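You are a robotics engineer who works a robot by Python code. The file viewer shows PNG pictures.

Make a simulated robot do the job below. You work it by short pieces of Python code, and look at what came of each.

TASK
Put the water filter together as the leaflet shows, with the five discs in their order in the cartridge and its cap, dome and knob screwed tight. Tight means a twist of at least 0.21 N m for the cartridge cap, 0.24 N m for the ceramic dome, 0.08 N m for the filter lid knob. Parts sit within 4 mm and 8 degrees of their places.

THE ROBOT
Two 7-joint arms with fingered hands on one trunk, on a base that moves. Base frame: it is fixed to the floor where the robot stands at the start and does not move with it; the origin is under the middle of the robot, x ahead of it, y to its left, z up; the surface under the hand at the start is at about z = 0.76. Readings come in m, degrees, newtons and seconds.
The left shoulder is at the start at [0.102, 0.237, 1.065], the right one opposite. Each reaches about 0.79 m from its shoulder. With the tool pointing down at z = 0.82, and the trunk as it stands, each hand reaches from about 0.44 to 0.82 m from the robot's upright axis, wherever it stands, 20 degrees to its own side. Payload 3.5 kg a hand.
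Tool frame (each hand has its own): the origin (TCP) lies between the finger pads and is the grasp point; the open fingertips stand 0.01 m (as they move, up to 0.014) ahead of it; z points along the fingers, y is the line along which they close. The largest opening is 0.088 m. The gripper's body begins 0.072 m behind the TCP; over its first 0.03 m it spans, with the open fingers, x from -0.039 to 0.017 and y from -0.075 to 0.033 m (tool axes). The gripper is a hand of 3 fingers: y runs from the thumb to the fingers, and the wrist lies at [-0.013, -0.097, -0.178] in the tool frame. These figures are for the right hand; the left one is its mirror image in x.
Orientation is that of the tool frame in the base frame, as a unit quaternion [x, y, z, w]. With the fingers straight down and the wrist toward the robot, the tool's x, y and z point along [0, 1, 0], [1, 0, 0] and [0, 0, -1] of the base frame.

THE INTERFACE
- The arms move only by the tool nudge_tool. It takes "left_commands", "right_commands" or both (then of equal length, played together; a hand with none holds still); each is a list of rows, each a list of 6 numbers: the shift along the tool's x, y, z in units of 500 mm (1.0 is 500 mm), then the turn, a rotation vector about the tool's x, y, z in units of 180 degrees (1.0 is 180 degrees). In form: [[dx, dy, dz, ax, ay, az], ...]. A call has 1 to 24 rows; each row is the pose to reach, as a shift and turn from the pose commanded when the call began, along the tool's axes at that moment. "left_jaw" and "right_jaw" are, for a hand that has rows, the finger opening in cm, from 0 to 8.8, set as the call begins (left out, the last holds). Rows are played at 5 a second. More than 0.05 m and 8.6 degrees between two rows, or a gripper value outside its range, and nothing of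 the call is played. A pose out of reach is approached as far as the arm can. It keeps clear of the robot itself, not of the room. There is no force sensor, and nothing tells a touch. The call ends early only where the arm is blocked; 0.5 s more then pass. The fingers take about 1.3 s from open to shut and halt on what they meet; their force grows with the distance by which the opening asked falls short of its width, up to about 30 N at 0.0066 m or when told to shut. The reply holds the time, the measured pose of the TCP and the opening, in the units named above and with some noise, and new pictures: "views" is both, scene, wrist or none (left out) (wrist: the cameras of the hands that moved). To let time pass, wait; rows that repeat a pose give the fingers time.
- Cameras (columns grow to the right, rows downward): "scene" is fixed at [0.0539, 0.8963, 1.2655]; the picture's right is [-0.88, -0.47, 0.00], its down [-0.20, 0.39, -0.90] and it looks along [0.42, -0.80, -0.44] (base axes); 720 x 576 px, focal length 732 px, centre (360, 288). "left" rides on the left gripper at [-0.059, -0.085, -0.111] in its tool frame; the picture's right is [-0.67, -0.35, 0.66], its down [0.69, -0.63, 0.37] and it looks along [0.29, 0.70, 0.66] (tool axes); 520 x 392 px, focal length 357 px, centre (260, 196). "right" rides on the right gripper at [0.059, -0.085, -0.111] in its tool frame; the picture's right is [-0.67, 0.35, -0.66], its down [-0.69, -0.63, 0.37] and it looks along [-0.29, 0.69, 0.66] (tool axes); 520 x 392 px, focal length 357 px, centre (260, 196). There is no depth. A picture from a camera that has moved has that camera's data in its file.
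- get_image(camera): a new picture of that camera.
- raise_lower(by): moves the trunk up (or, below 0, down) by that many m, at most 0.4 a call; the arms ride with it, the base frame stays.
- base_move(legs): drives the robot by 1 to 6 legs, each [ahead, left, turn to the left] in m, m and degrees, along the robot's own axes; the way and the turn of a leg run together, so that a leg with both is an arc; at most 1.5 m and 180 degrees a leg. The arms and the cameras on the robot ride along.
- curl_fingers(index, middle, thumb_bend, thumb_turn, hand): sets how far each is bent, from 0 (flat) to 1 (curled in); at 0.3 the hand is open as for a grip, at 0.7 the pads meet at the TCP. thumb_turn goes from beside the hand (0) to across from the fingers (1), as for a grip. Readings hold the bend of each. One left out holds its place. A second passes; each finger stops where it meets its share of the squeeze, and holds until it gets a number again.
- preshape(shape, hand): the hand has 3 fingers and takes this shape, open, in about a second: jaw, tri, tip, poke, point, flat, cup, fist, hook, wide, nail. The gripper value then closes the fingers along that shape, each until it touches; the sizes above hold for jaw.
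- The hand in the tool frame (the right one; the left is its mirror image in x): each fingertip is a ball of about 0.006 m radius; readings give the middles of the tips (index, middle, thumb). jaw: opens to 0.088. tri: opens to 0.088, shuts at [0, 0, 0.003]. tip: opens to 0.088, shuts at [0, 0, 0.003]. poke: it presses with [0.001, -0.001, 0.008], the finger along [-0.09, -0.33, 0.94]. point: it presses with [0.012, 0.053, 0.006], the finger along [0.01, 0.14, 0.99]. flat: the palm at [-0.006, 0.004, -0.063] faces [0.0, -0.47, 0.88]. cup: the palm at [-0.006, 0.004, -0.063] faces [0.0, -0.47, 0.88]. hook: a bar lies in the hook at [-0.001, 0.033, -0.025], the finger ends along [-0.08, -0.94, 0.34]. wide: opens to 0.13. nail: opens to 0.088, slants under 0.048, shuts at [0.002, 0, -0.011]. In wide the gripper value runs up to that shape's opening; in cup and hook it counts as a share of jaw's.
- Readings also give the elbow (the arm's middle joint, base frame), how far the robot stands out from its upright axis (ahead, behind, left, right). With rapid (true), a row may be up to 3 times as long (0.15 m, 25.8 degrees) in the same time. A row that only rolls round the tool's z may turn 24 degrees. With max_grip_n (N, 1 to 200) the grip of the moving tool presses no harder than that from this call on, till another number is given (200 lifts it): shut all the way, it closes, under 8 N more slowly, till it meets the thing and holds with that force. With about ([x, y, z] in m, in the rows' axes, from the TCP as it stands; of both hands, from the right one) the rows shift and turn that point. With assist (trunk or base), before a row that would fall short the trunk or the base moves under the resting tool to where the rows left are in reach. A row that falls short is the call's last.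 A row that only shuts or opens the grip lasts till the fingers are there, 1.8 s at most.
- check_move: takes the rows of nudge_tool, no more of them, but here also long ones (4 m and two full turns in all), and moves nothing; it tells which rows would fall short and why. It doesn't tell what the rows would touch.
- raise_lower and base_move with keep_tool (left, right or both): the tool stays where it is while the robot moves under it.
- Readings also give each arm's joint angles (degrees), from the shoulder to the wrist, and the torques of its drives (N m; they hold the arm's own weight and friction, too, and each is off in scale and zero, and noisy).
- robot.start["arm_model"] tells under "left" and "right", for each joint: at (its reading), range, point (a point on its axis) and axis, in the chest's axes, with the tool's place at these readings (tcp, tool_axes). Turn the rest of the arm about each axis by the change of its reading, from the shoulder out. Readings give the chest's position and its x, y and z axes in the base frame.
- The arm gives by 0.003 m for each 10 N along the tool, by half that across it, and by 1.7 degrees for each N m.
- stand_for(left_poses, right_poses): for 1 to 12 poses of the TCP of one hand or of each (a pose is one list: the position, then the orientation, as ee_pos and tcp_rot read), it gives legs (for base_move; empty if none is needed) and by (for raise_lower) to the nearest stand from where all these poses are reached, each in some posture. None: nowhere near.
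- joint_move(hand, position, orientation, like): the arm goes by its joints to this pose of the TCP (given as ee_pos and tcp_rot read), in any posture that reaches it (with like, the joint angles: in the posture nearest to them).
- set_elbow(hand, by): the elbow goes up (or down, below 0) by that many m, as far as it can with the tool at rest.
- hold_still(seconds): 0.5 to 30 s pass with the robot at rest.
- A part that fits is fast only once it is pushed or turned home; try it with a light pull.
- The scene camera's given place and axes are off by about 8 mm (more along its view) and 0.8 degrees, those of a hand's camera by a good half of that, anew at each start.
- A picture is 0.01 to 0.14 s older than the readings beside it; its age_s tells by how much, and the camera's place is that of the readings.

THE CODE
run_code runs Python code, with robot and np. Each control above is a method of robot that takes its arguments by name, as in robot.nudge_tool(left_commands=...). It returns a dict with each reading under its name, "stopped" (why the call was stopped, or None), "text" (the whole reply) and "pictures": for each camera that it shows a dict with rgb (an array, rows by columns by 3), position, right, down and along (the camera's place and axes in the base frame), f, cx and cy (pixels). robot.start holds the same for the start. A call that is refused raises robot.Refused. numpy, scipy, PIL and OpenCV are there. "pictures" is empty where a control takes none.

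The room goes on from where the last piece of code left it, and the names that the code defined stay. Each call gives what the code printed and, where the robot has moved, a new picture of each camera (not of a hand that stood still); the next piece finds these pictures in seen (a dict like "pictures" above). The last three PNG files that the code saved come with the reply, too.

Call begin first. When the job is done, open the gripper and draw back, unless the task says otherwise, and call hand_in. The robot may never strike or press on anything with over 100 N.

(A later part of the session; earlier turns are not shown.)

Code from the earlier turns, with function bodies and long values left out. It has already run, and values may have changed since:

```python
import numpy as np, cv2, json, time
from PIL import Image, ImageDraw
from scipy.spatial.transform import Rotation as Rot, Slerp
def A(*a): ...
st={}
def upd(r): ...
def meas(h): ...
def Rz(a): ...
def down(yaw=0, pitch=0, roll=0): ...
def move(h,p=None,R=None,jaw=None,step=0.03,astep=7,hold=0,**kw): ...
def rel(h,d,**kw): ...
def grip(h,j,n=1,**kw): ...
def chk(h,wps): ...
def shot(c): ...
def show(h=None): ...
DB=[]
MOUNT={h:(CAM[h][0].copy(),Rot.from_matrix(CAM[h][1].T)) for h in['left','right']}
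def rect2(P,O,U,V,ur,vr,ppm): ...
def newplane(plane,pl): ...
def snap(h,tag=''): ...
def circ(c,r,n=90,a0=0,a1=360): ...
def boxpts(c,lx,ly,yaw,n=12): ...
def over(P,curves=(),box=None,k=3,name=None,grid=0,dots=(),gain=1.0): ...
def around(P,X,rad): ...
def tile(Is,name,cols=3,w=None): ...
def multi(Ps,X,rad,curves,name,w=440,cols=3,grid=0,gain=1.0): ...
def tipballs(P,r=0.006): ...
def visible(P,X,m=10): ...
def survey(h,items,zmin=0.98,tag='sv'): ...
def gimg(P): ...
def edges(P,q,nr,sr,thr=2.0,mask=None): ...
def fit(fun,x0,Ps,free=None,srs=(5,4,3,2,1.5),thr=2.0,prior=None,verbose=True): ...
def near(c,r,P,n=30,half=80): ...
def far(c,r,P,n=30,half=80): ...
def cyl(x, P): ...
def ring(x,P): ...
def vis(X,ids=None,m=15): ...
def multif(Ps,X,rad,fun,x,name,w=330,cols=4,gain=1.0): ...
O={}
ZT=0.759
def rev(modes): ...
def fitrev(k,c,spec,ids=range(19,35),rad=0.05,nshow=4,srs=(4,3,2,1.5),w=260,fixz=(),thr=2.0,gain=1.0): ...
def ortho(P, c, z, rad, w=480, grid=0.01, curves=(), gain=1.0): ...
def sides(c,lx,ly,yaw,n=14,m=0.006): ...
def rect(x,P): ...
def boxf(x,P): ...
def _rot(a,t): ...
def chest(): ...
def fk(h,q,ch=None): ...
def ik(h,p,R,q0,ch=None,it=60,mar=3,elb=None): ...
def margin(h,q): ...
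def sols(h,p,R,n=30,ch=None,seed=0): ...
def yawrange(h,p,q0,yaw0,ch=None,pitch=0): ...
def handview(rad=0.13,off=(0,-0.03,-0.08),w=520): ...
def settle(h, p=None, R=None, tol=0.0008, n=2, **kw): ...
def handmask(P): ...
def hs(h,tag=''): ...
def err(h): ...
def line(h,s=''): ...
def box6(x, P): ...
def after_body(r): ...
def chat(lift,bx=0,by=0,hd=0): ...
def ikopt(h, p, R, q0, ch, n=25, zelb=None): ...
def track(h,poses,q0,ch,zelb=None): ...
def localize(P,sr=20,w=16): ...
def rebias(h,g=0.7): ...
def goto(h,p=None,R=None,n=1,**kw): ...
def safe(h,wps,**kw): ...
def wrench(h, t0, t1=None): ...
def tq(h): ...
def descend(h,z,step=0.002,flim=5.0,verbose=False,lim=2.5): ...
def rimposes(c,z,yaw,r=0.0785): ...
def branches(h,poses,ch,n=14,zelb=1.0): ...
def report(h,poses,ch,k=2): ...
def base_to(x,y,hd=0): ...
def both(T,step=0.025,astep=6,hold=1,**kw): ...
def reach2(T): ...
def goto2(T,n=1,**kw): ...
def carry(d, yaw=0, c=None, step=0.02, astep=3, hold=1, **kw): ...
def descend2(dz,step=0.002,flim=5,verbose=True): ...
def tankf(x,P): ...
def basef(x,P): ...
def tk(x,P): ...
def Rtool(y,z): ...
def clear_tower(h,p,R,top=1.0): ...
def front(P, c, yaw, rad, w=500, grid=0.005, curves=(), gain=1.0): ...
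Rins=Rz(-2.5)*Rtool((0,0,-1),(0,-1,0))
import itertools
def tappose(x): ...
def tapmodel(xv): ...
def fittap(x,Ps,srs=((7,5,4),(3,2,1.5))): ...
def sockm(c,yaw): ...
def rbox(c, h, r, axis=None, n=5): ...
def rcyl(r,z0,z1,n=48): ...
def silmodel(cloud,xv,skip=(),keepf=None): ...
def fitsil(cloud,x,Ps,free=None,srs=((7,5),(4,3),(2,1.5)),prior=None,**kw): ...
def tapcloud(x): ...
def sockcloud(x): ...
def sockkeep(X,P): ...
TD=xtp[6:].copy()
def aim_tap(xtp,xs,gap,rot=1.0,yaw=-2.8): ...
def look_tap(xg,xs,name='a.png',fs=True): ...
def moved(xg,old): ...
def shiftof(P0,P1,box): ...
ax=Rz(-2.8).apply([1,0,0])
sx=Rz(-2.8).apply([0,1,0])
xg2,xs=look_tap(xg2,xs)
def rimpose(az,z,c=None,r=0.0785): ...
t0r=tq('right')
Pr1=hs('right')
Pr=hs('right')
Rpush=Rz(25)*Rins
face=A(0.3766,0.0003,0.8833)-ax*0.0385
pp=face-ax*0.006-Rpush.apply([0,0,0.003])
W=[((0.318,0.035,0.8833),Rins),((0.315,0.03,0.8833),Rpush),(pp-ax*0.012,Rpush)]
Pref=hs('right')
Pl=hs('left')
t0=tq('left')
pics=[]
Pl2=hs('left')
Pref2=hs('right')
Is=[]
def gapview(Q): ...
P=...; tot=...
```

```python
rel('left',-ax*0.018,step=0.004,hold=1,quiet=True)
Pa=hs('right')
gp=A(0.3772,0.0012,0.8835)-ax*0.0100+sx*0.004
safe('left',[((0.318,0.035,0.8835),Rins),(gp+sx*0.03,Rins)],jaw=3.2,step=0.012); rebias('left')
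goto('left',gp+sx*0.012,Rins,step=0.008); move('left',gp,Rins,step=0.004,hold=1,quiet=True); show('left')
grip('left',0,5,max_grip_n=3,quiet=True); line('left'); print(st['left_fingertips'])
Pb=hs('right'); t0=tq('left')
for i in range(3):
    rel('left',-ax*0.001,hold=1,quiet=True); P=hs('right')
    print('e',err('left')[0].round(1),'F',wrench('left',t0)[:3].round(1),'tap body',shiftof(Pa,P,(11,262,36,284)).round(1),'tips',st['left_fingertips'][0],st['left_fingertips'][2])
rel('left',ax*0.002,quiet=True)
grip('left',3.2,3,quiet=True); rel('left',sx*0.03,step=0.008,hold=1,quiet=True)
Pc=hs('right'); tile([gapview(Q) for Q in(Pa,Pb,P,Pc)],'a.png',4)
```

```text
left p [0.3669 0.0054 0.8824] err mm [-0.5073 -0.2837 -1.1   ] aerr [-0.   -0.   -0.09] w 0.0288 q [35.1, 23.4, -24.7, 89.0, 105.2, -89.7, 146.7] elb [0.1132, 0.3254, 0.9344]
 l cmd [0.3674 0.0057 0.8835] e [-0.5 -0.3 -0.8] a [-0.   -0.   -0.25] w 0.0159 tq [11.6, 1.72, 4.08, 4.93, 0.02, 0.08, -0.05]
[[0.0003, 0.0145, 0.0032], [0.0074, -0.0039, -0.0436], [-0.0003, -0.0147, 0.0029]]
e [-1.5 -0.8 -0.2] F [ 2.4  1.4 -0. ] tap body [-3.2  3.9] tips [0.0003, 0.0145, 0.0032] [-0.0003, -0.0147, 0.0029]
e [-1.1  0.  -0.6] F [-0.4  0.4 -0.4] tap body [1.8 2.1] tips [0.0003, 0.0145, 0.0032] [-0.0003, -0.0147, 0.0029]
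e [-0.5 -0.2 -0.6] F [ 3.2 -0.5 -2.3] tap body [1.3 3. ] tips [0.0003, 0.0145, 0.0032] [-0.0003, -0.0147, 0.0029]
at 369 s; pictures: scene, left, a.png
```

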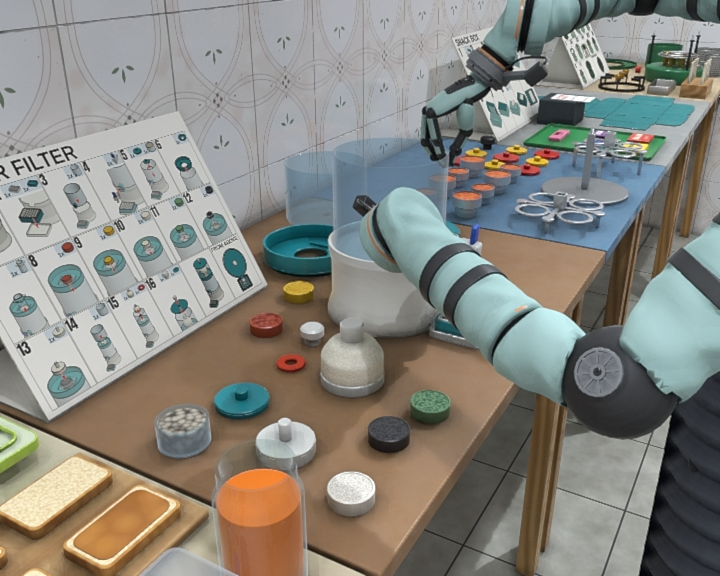

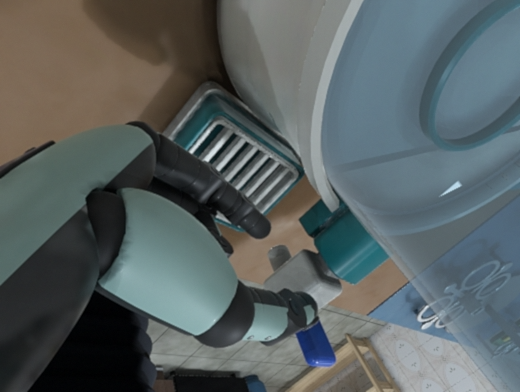

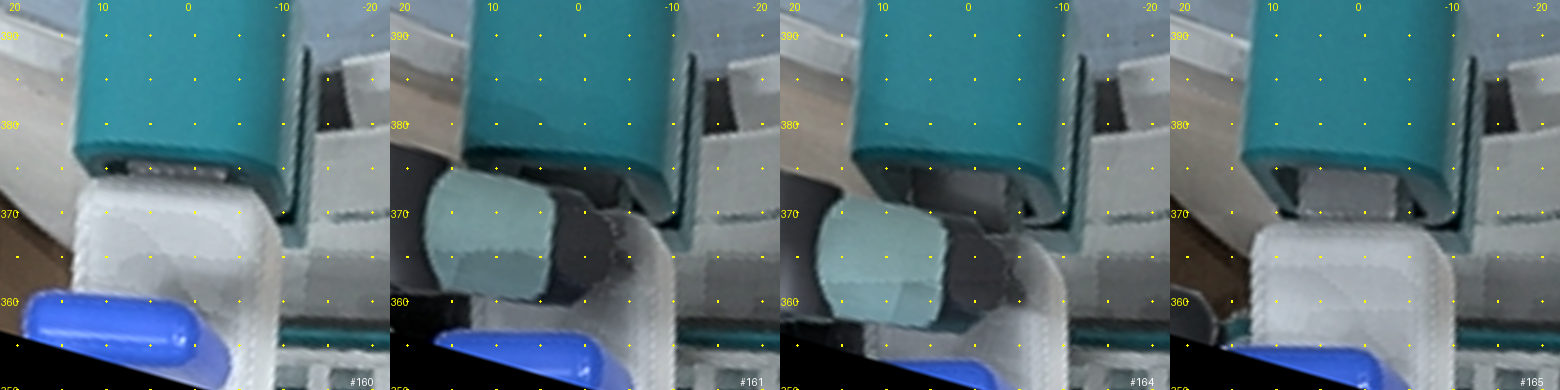

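```python
def shiftof(P0,P1,box,sr=12):
    k=4; x0,y0,x1,y1=[int(b) for b in box]; H,W=P0['rgb'].shape[:2]
    def g(P,a,b,c,d): 
        im=cv2.copyMakeBorder(P['rgb'],20,20,20,20,cv2.BORDER_REPLICATE)[b+20:d+20,a+20:c+20].astype(np.float32)
        return cv2.resize(cv2.GaussianBlur(im,(0,0),0.8),None,fx=k,fy=k,interpolation=cv2.INTER_CUBIC)
    M=cv2.matchTemplate(g(P1,x0-sr,y0-sr,x1+sr,y1+sr),g(P0,x0,y0,x1,y1),cv2.TM_CCOEFF_NORMED); yy,xx=np.unravel_index(M.argmax(),M.shape)
    return A(xx/k-sr,yy/k-sr)
rel('right',(0,0,-0.003),step=0.002,hold=1,quiet=True); line('right'); print(wrench('right',t0r).round(1), st['right_fingertips'])
face=A(0.3772,0.0012,0.8835)-ax*0.041
pp=face-ax*0.006-Rpush.apply([0,0,0.003])
safe('left',[((0.316,0.036,0.8835),Rins),((0.313,0.03,0.8835),Rpush)],jaw=0.3,step=0.015); rebias('left'); goto('left',pp-ax*0.008,Rpush,step=0.01); show('left')
Pref=hs('right'); rel('left',ax*0.003,hold=1,quiet=True); t0=tq('left'); tot=0; pics=[]
for i in range(20):
    d=0.002 if i<4 else 0.001
    rel('left',ax*d,hold=1,quiet=True); tot+=d*1000; P=hs('right'); F=wrench('left',t0); pics.append(P); ds=shiftof(Pref,P,(30,295,110,360))
    print('%.1f'%tot,'p',meas('left')[0],'e',err('left')[0].round(1),'F',F[:3].round(1),'socket',shiftof(Pref,P,(62,215,110,275)),'stand',ds,'tips',st['left_fingertips'][0][0],st['left_fingertips'][2][0])
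    if F[0]<-30 or err('left')[0][0]<-5.5 or np.linalg.norm(ds)>3: break
tile([gapview(Q) for Q in pics[-12:]],'a.png',4)
```

```text
r cmd [ 0.4126 -0.0435  0.977 ] e [-0.   2.3  7.6] a [ 0.18 -0.37  0.16] w 0.0002 tq [4.55, -0.57, -1.64, 0.27, 1.29, -0.27, -0.13]
[-2.9 -5.1 19.2  0.8 -0.8  0.1] [[0.0047, 0.0012, 0.0031], [-0.0098, 0.0016, 0.0028], [0.0001, -0.0072, 0.0008]]
left p [0.3204 0.0081 0.8827] err mm [-0.7176  1.4416 -0.8   ] aerr [-0.38 -0.16  0.09] w 0.0022 q [15.5, 19.0, -23.9, 115.6, 71.8, -79.3, 172.0] elb [0.0148, 0.3228, 0.8901]
2.0 p [0.3245 0.0058 0.8821] e [-1.6 -0.6 -1.4] F [-0.7  0.1 -0.3] socket [ 0.25 -0.25] stand [0.25 0.  ] tips 0.0001 -0.0001
4.0 p [0.3277 0.0062 0.8819] e [-0.4 -0.1 -1.6] F [-3.  -1.  -0.2] socket [ 0.25 -0.25] stand [ 0.25 -0.25] tips 0.0001 -0.0001
6.0 p [0.3298 0.0062 0.8817] e [-0.3 -0.  -1.8] F [-0.3 -0.8 -0.6] socket [ 0.5  -0.25] stand [ 0.5  -0.25] tips 0.0001 -0.0001
8.0 p [0.3322 0.007  0.8838] e [0.1 0.9 0.3] F [-0.4  0.1 -1.1] socket [ 0.5 -0.5] stand [ 0.5  -0.25] tips 0.0001 -0.0001
9.0 p [0.3329 0.0072 0.8823] e [-0.2  1.1 -1.2] F [-3.2  0.6  0.1] socket [ 0.5 -0.5] stand [ 0.5  -0.25] tips -0.0009 -0.0001
10.0 p [0.333  0.0071 0.8823] e [-1.1  1.1 -1.2] F [-1.8  0.1  0. ] socket [ 0.75 -0.5 ] stand [ 0.5  -0.25] tips -0.0009 -0.0001
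11.0 p [0.3343 0.0064 0.8816] e [-0.8  0.4 -1.9] F [-1.4 -0.3 -0.3] socket [ 0.75 -0.5 ] stand [ 0.5  -0.25] tips -0.0009 -0.0001
12.0 p [0.3362 0.0064 0.8842] e [0.1 0.5 0.7] F [-1.2 -0.9 -0.8] socket [ 0.75 -0.5 ] stand [ 0.5  -0.25] tips -0.0009 -0.0001
13.0 p [0.3361 0.0065 0.8841] e [-1.   0.6  0.6] F [-2.   0.2 -0.3] socket [ 0.75 -0.5 ] stand [ 0.75 -0.25] tips -0.0009 -0.0001
14.0 p [0.3382 0.0062 0.8818] e [ 0.1  0.4 -1.7] F [-5.2 -0.4 -0.2] socket [ 0.75 -0.75] stand [ 0.5  -0.25] tips -0.0009 -0.0001
15.0 p [0.3384 0.0063 0.8819] e [-0.7  0.5 -1.6] F [-10.   -0.2  -0.7] socket [ 0.75 -0.75] stand [ 0.5  -0.25] tips -0.0013 -0.0001
16.0 p [0.3381 0.0082 0.8824] e [-2.   2.5 -1.1] F [-10.9  -1.2  -1.9] socket [ 0.75 -1.  ] stand [ 0.   -0.25] tips -0.001 0.0001
17.0 p [0.3384 0.0082 0.8819] e [-2.7  2.5 -1.6] F [-14.3  -1.6  -5.1] socket [ 0.75 -1.  ] stand [-0.25  0.  ] tips -0.0011 0.0
18.0 p [0.3386 0.0073 0.8821] e [-3.5  1.7 -1.4] F [-19.2  -3.1  -5. ] socket [ 1.25 -1.75] stand [-0.25 -0.5 ] tips -0.0011 0.0
19.0 p [0.3401 0.0073 0.8822] e [-3.   1.7 -1.3] F [-18.7  -1.7  -4.8] socket [ 2.  -2.5] stand [ 0.25 -1.25] tips -0.0011 0.0
20.0 p [0.3402 0.0074 0.8825] e [-3.9  1.9 -1. ] F [-18.7  -1.9  -6.4] socket [ 2.5 -3. ] stand [ 0.75 -2.  ] tips -0.0011 0.0
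21.0 p [0.3407 0.0067 0.8809] e [-4.4  1.2 -2.6] F [-21.4  -0.7  -5.4] socket [ 3.25 -3.75] stand [ 1.25 -2.75] tips -0.0011 0.0
at 384 s; pictures: scene, left, a.png
```

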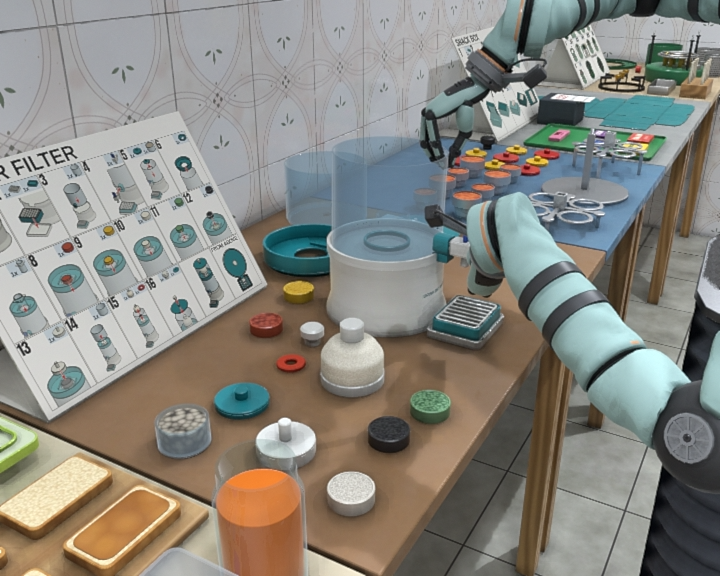

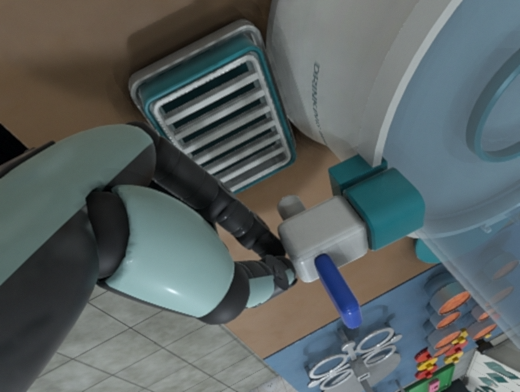

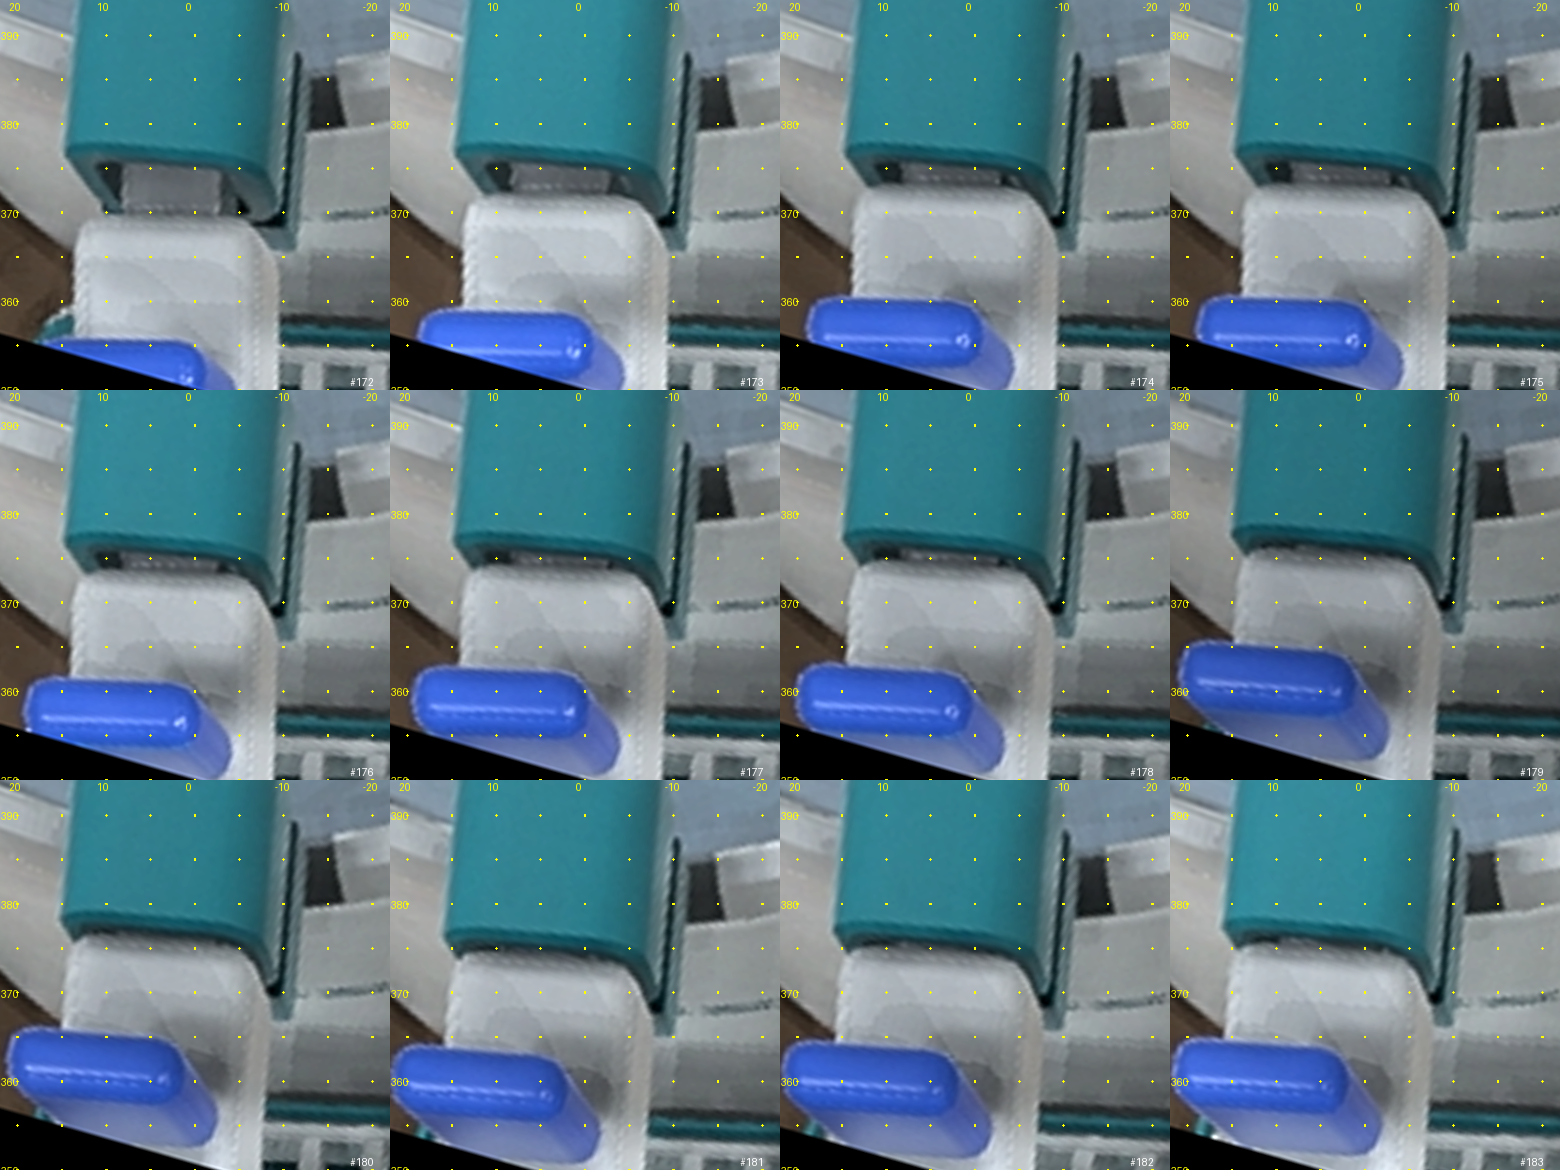

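```python
pics=[hs('right')]
for i in range(7):
    rel('left',-ax*(0.0012 if i<6 else 0.008),hold=1,quiet=True,step=0.002); P=hs('right'); F=wrench('left',t0); pics.append(P)
    print('p',meas('left')[0],'e',err('left')[0].round(1),'F',F[:3].round(1),'socket',shiftof(pics[0],P,(62,215,110,275)),'tap',shiftof(pics[0],P,(3,222,36,278)))
Pl=hs('left')
tile([gapview(Q) for Q in pics],'a.png',4)
over(Pl,[],around(Pl,A(0.365,0.002,0.885),0.035),6,'b.png');
```

```text
p [0.3407 0.0068 0.8812] e [-3.2  1.3 -2.3] F [-14.8  -2.8  -6.1] socket [0.   0.25] tap [0. 0.]
p [0.3406 0.0063 0.8809] e [-2.1  0.7 -2.6] F [-11.3  -1.3  -4.6] socket [0. 0.] tap [-0.25  0.5 ]
p [0.3407 0.007  0.8829] e [-0.8  1.3 -0.6] F [-6.1 -1.  -3.6] socket [0.   0.25] tap [-0.25  1.  ]
p [0.3407 0.0064 0.8834] e [ 0.4  0.7 -0.1] F [-5.8 -1.3 -0.8] socket [0.25 0.25] tap [ 0.25 -0.5 ]
p [0.3402 0.0063 0.8832] e [ 1.1  0.5 -0.3] F [-0.6 -0.3 -1.1] socket [0.5  0.25] tap [ 0.   -0.25]
p [0.3368 0.0075 0.8816] e [-1.1  1.7 -1.9] F [ 1.2 -1.1 -0.7] socket [0.5 0.5] tap [-6.75  1.25]
p [0.3307 0.006  0.8831] e [ 0.8 -0.2 -0.4] F [-3.2  0.5 -0. ] socket [0.5 0.5] tap [-6.75  1.25]
at 388 s; pictures: scene, left, a.png, b.png
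```

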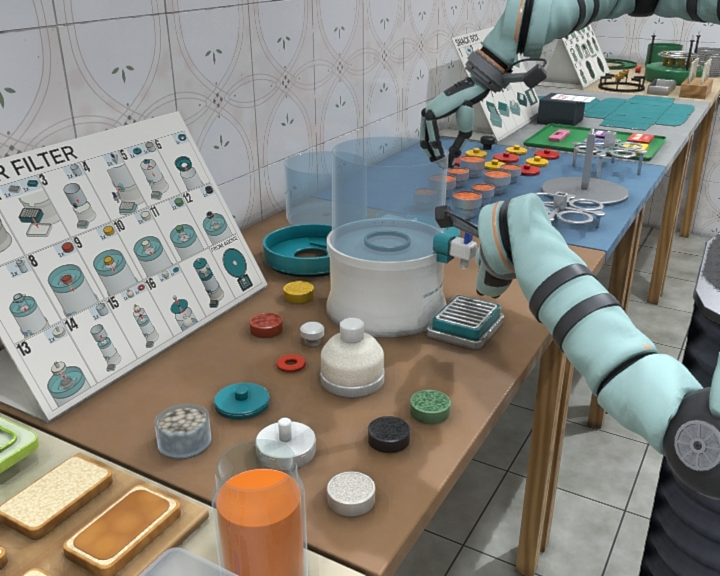

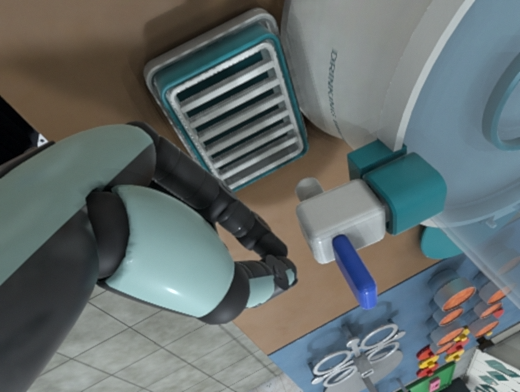

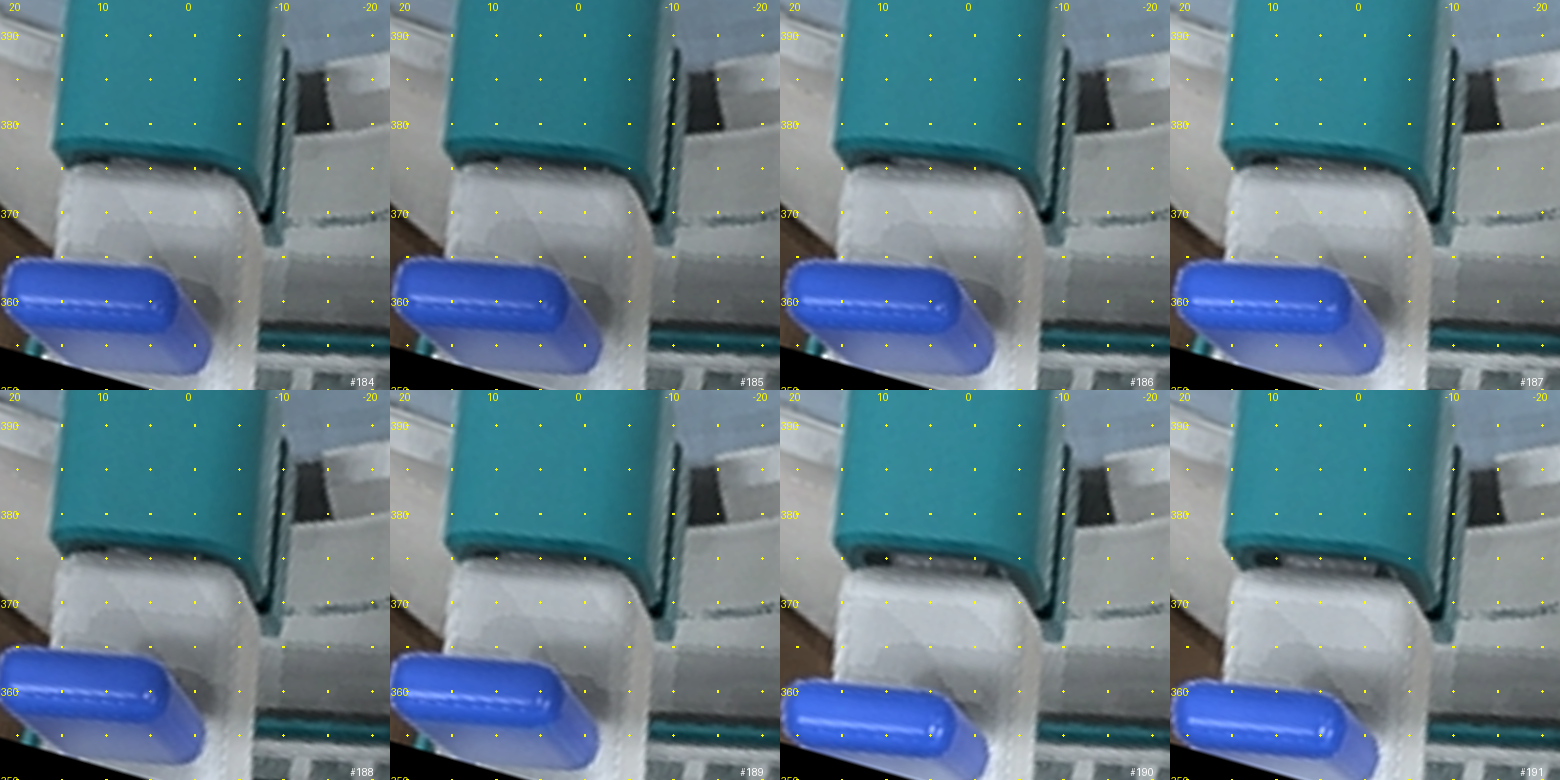

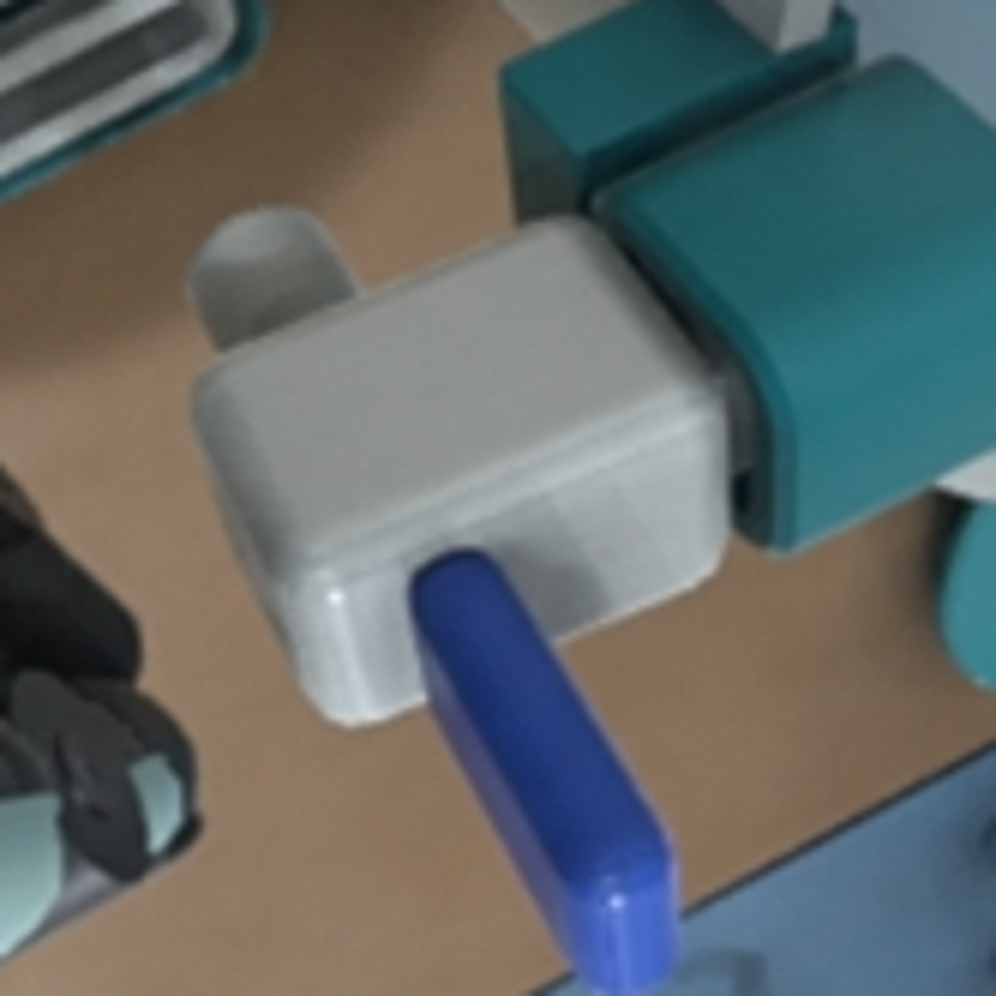

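```python
Pl=hs('left'); Pr=hs('right')
xs,f1=fitsil(sockcloud,A(0.378,0.003,0.8835,-2.8),[Pl,Pr],keepf=sockkeep,srs=((5,4),(3,2),(2,1.5)))
xg=np.r_[xs[:3]-ax*0.001,0,-3,-2.8,TD]; xg,f2=fitsil(tapcloud,xg,[Pl,Pr],free=range(6),srs=((5,4),(3,2),(2,1.5)))
tile([over(P,f1(xs,P)+f2(xg,P),around(P,xs[:3]-ax*0.01,0.04),5).resize((600,600),Image.LANCZOS) for P in(Pl,Pr)],'a.png',2)
rel('left',-ax*0.012+sx*0.04,step=0.01,quiet=True)
safe('left',[((0.31,0.12,0.94),Rins)]); 
rel('right',(0,0,0.010),step=0.003,hold=1,quiet=True); line('right')
grip('right',3.6,3,quiet=True); rel('right',(0,0,0.05),step=0.012,hold=1,quiet=True); rebias('right')
Pr=hs('right'); Sx=snap('scene')
x=fit(tk,(0.483,-0.002,0.9997,0.483,-0.002,0.8675),[Pr,Sx],free=[0,1,3,4],srs=(4,3,2,1.5)); xb=fit(basef,(0.482,-0.002,0.871),[Pr,Sx],free=[0,1],srs=(4,3,2,1.5)); show()
```

```text
n 92 med 0.34 [ 0.3802  0.0048  0.8851 -5.5763]
   n 227 med 0.45 [ 0.3809  0.004   0.8858  0.1631 -6.6281 -6.3666  0.0338  0.0102  0.0105 -0.0226  0.0346]
 r cmd [ 0.4126 -0.0435  0.987 ] e [1.5 1.6 0.3] a [-0.1   0.06 -0.  ] w 0.0002 tq [14.31, 3.71, 6.86, 0.27, -0.14, 0.24, 0.05]
   n 153 med 0.46 [ 0.4826 -0.0038  0.9997  0.4818 -0.0046  0.8675]
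   n 52 med 0.15 [ 0.4821 -0.0036  0.871 ]
left p [0.3108 0.1227 0.937 ] err mm [ 0.8  2.7 -3. ] aerr [-0.32  0.25 -0.17] w 0.0051 q [23.9, 42.6, -15.1, 108.5, 122.3, -95.3, 151.4] elb [0.056, 0.4283, 0.9631]
right p [ 0.4113 -0.0424  1.0368] err mm [-0.3951  0.315  -0.06  ] aerr [ 0.01 -0.05 -0.  ] w 0.0362 q [95.9, 52.4, -77.3, 106.6, 89.0, -71.1, 72.4] elb [0.2246, -0.3677, 1.2351]
at 396 s; pictures: scene, right, left, a.png
```

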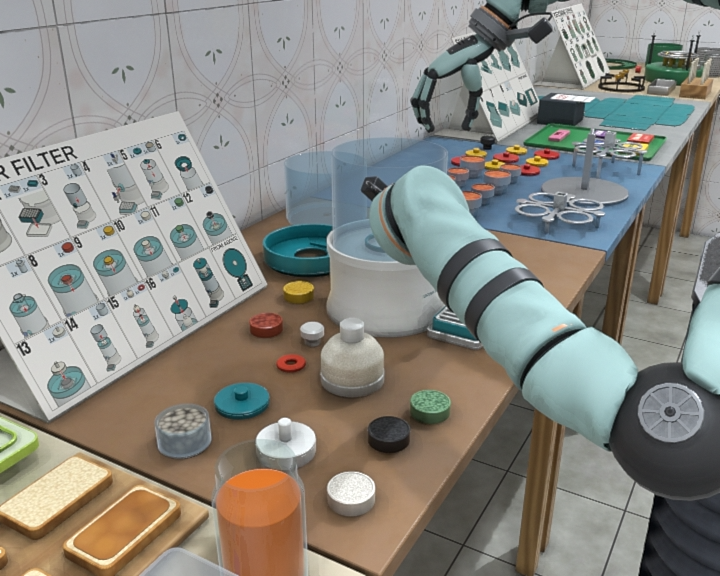

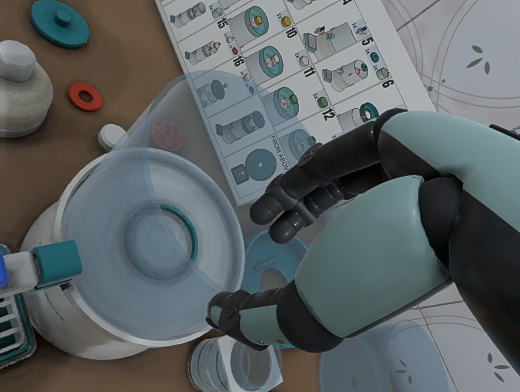

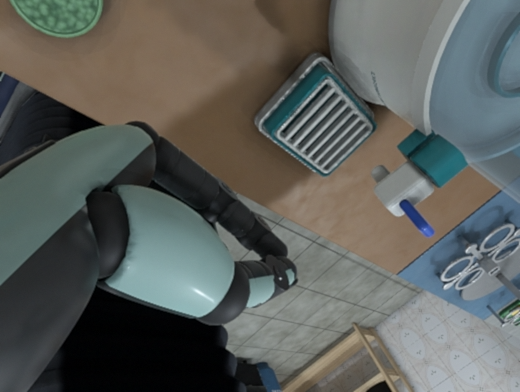

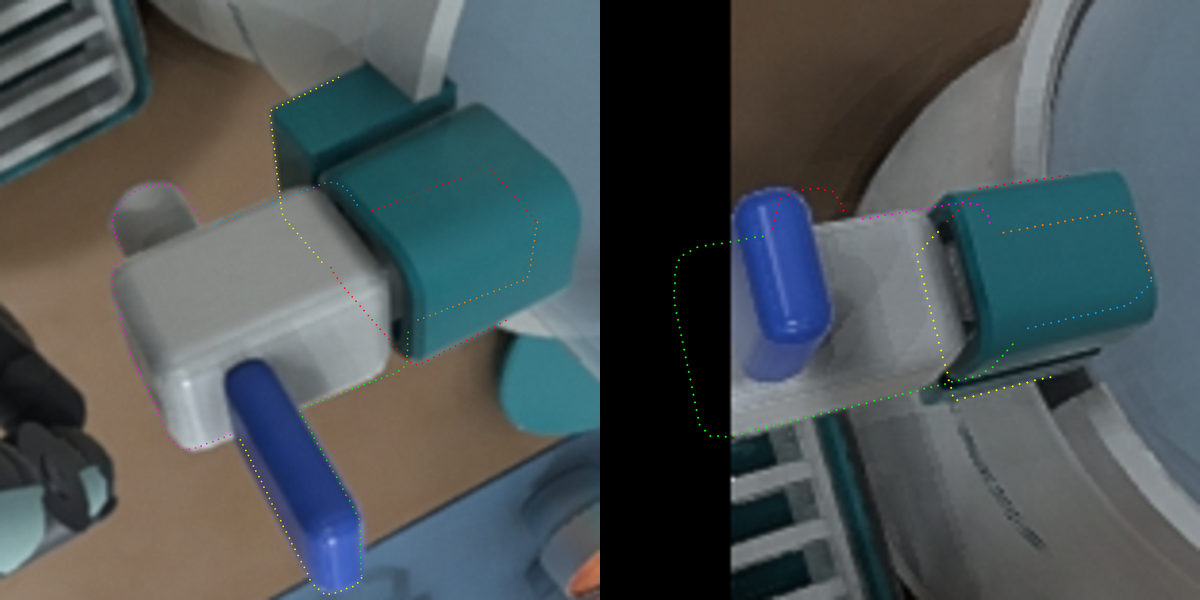

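```python
def tapcloud(x):
    c,R=tappose(x); L_,hh,hw,la,lt,lw,lth,sa,sl,pl_,ph=x[6:17]
    parts=[rbox((-L_/2,0,0),(L_/2,hw,hh),.0028,n=3),rbox((pl_/2-0.001,0,0),(pl_/2+0.001,ph,ph),.001,n=2),rbox((la,0,(lt+hh)/2-0.001),(lth,lw,(lt-hh)/2+0.001),.002,n=3),rcyl(0.006,-sl,-0.009,16)+A(sa,0,0)]
    return [c+R.apply(p) for p in parts]
Rt0=Rot.from_matrix(np.array([Rz(-128.6).apply([1,0,0]),[0,0,1],Rz(141.4).apply([1,0,0])]).T)
x0=np.r_[0.3322,0.1322,0.769,np.degrees(Rt0.as_rotvec()),0.030,0.010,0.010,-0.022,0.034,0.008,0.003,-0.0235,0.024,0.019,0.006]
V=[DB[i] for i in(34,76,99,19)]
xd,f=fitsil(tapcloud,x0,V,srs=((3,),(2,),(1.5,)),prior=[1,1,1,10,10,10]+[0.001]*11); I=multif(V,A(0.338,0.142,0.769),0.04,f,xd,None,w=390); TD=xd[6:].copy()
Pl2=hs('left')
V=[Pl,DB[Pl['id']+1],Pl2,Pr]
for Vs in([V[0]],[V[0],V[1]],[V[2],V[3]],V):
    xg=np.r_[xs[:3]-ax*0.001,0,-4,-4,TD]; xg,f2=fitsil(tapcloud,xg,Vs,free=range(6),srs=((5,4),(3,2),(2,1.5)),skip=(1,))
I+=multif(V,xs[:3]-ax*0.012,0.04,f2,xg,None,w=390); tile(I,'a.png',4)
```

```text
n 466 med 0.20 [  0.3332   0.1333   0.7697  48.3398 -98.3564 -95.165    0.0316   0.0108   0.0107  -0.0212   0.0349   0.0077   0.0037  -0.0208   0.0245   0.0212   0.0062]
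   n 167 med 0.31 [ 0.3792  0.002   0.8835  7.3378 -4.0077 -3.9553  0.0316  0.0108  0.0107 -0.0212  0.0349  0.0077  0.0037 -0.0208  0.0245  0.0212  0.0062]
   n 221 med 0.35 [ 0.3788  0.0051  0.8849  2.2698 -4.4775 -2.8494  0.0316  0.0108  0.0107 -0.0212  0.0349  0.0077  0.0037 -0.0208  0.0245  0.0212  0.0062]
   n 132 med 0.37 [ 0.3764  0.0036  0.8839 -1.3485 -2.9742 -7.5231  0.0316  0.0108  0.0107 -0.0212  0.0349  0.0077  0.0037 -0.0208  0.0245  0.0212  0.0062]
   n 290 med 0.39 [ 0.3788  0.0051  0.8848  2.8904 -4.3299 -2.7139  0.0316  0.0108  0.0107 -0.0212  0.0349  0.0077  0.0037 -0.0208  0.0245  0.0212  0.0062]
at 396 s; pictures: a.png
```

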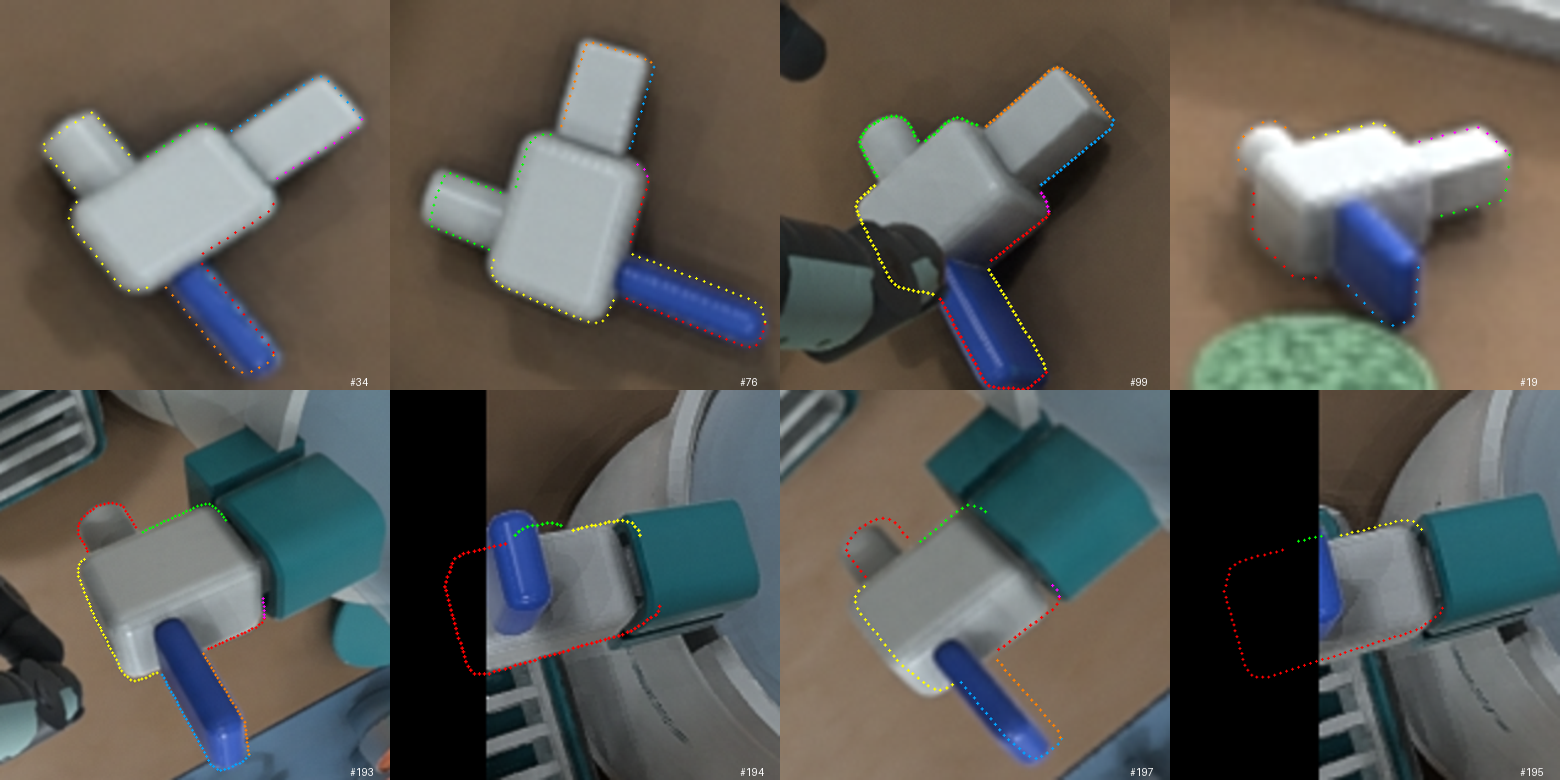

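```python
TC=A(0.4823,-0.0038)
safe('right',[((0.38,-0.12,1.10),down(40)),((0.36,-0.25,1.10),down(40))])
safe('left',[((0.32,0.18,1.0),Rins),((0.35,0.25,1.0),down(-40))]); show('left')
upd(robot.preshape(shape='jaw',hand='left'))
if st['left_elbow'][2]<1.12: upd(robot.set_elbow(hand='left',by=1.15-st['left_elbow'][2]))
base_to(-0.05,0.03)
safe('left',[((0.47,0.33,0.92),down(35))],jaw=6.0); move('left',hold=2,quiet=True); show('left')
def toolplane(P,h,O_,U,V,ur,vr,ppm=3500,grid=0.02,pose=None):
    p,R=pose or meas(h); im,mk,X=rect2(P,p+R.apply(O_),R.apply(U),R.apply(V),ur,vr,ppm); I=Image.fromarray(im); d=ImageDraw.Draw(I)
    for a in np.arange(np.ceil(ur[0]/grid),ur[1]/grid)*grid:
        d.text(((a-ur[0])*ppm-8,1),'%.0f'%(a*1000),fill=(255,255,0))
        for b in np.arange(np.ceil(vr[0]/grid),vr[1]/grid)*grid:
            u,v=(a-ur[0])*ppm,(vr[1]-b)*ppm; d.ellipse([u-1,v-1,u+1,v+1],fill=(255,0,0)); d.text((1,v-5),'%.0f'%(b*1000),fill=(255,255,0))
    return I
Sx=snap('scene'); I1=toolplane(Sx,'left',(0.0126,0,0),(0,-1,0),(0,0,-1),(-0.07,0.16),(-0.02,0.22))
I1.save('a.png')
```

```text
left p [0.3513 0.2492 0.9979] err mm [ 1.3 -0.8 -2.1] aerr [-0.36 -0.04 -0.1 ] w 0.0051 q [33.2, 32.2, 9.2, 119.4, 106.6, -136.1, 42.4] elb [0.1066, 0.3827, 0.9566]
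base [-0.051, 0.03, -0.1]
left p [0.4708 0.3307 0.9229] err mm [0.8 0.7 2.9] aerr [ 0.1  -0.05 -0.03] w 0.0612 q [52.6, 63.7, -48.7, 111.3, 74.1, -110.8, 124.0] elb [0.1903, 0.5002, 1.1018]
at 412 s; pictures: scene, right, left, a.png
```

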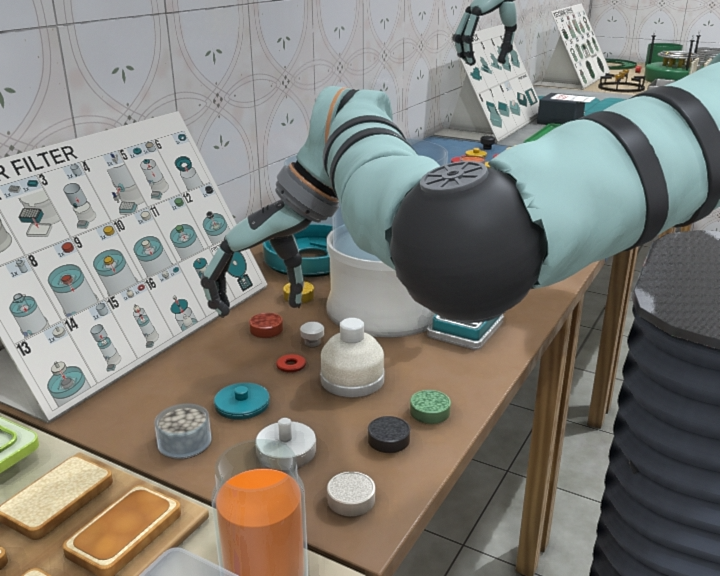

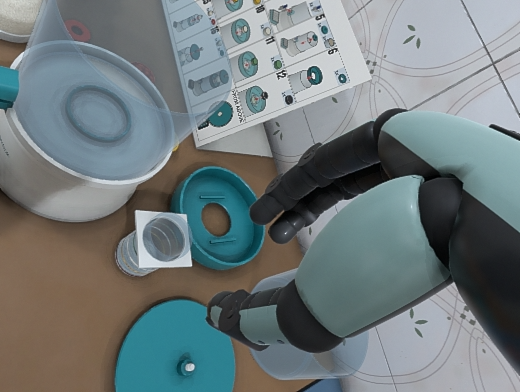

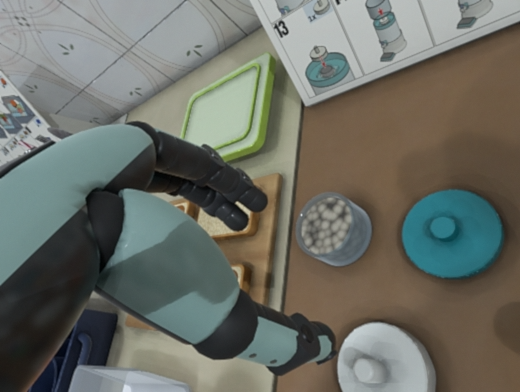

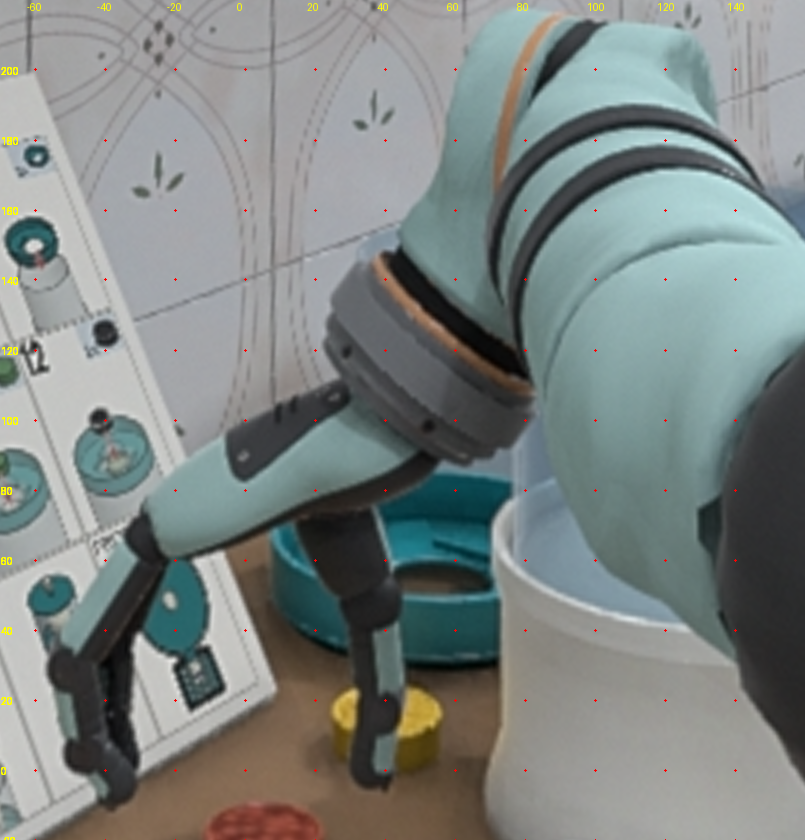

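```python
def cambox(h,pose,d=(0.014,0.009,0.0,0.018)):
    p,R=pose; t,M=MOUNT[h]; w,hh,f0,b=d
    c=np.array(list(itertools.product([-w,w],[-hh,hh],[f0,-b]))); E=[np.linspace(c[i],c[j],8) for i in range(8) for j in range(i) if (c[i]!=c[j]).sum()==1]
    return p+R.apply(t+M.apply(np.vstack(E))),p+R.apply(t)
Is=[]
for i,j in[(108,107),(110,109),(111,109),(194,193),(196,197)]:
    P=DB[i]; 
    if DB[j]['h']!='left': print('?',i,j,DB[j]['h']); continue
    B,c=cambox('left',DB[j]['meas'])
    if not visible(P,c,0) and P['h']!='scene': print('not vis',i); continue
    Is.append(over(P,[B,c],around(P,c,0.045),5).resize((390,390),Image.LANCZOS))
tile(Is,'a.png',4)
```

```text
not vis 194
at 412 s; pictures: a.png
```

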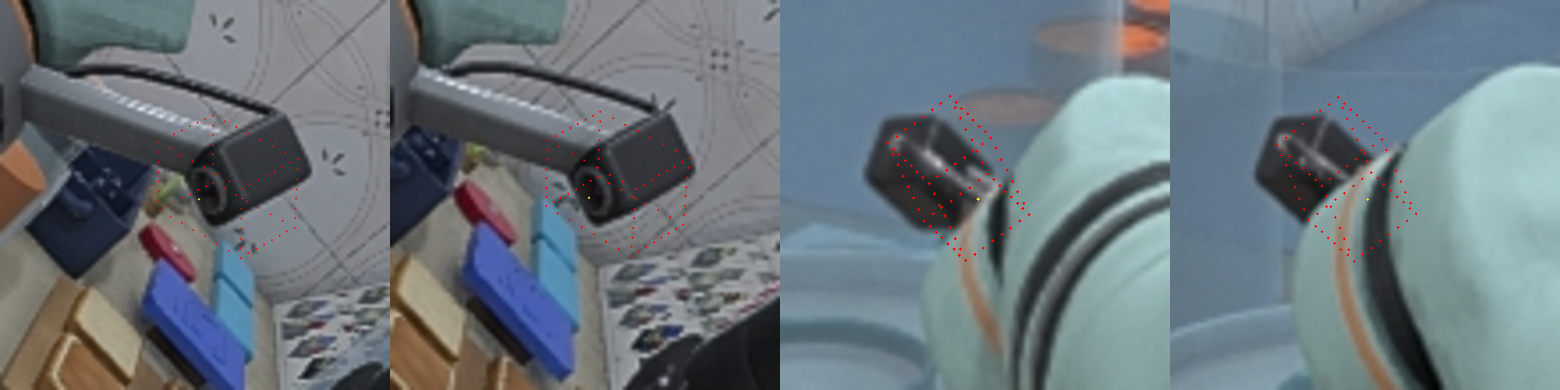

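```python
Rb=down(-15,-10); sb=O['stones']
print(chk('left',[((sb[0],sb[1],0.783),Rb),((sb[0],sb[1],1.06),Rb),((TC[0],TC[1],1.06),Rb),((TC[0],TC[1],0.886),Rb)]))
goto('left',(sb[0]-0.005,sb[1],0.835),Rb,jaw=7.6); show('left')
P=hs('left'); V=[P,DB[64],DB[29],DB[19]]
def sbf(x,P): return [far((x[0],x[1],x[2]),x[3],P),near((x[0],x[1],ZT),x[3],P)]
xb=fit(sbf,(sb[0],sb[1],0.791,0.029),V,srs=(3,2,1.5)); I=multif(V,A(sb[0],sb[1],0.775),0.045,sbf,xb,None,w=390)
sl=O['slid']; V2_=[DB[64],DB[67],DB[19],DB[199]]
def slf(x,P): return [far((x[0],x[1],x[2]),x[3],P),near((x[0],x[1],ZT),x[4],P),circ((x[0],x[1],x[6]),x[5],30)]
xl=fit(slf,(sl[0],sl[1],0.769,0.0324,0.031,0.0077,0.779),V2_,srs=(3,2,1.5)); I+=multif(V2_,A(sl[0],sl[1],0.768),0.042,slf,xl,None,w=390,gain=1.4)
tile(I,'a.png',4)
```

```text
every row is in reach
left fingertips at the last pose, as now bent (base frame): [[0.514, -0.017, 0.878], [0.518, -0.003, 0.879], [0.446, 0.007, 0.891]]
left p [0.536  0.3912 0.8361] err mm [ 1.5848 -0.7835  1.1   ] aerr [ 0.02  0.3  -0.08] w 0.077 q [50.5, 57.7, -45.6, 71.5, 87.7, -65.9, 22.2] elb [0.1961, 0.4832, 1.0741]
   n 191 med 0.28 [0.5407 0.3924 0.7911 0.0288]
   n 268 med 0.22 [0.5272 0.3027 0.7678 0.0325 0.0322 0.0081 0.7787]
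at 415 s; pictures: scene, left, a.png
```

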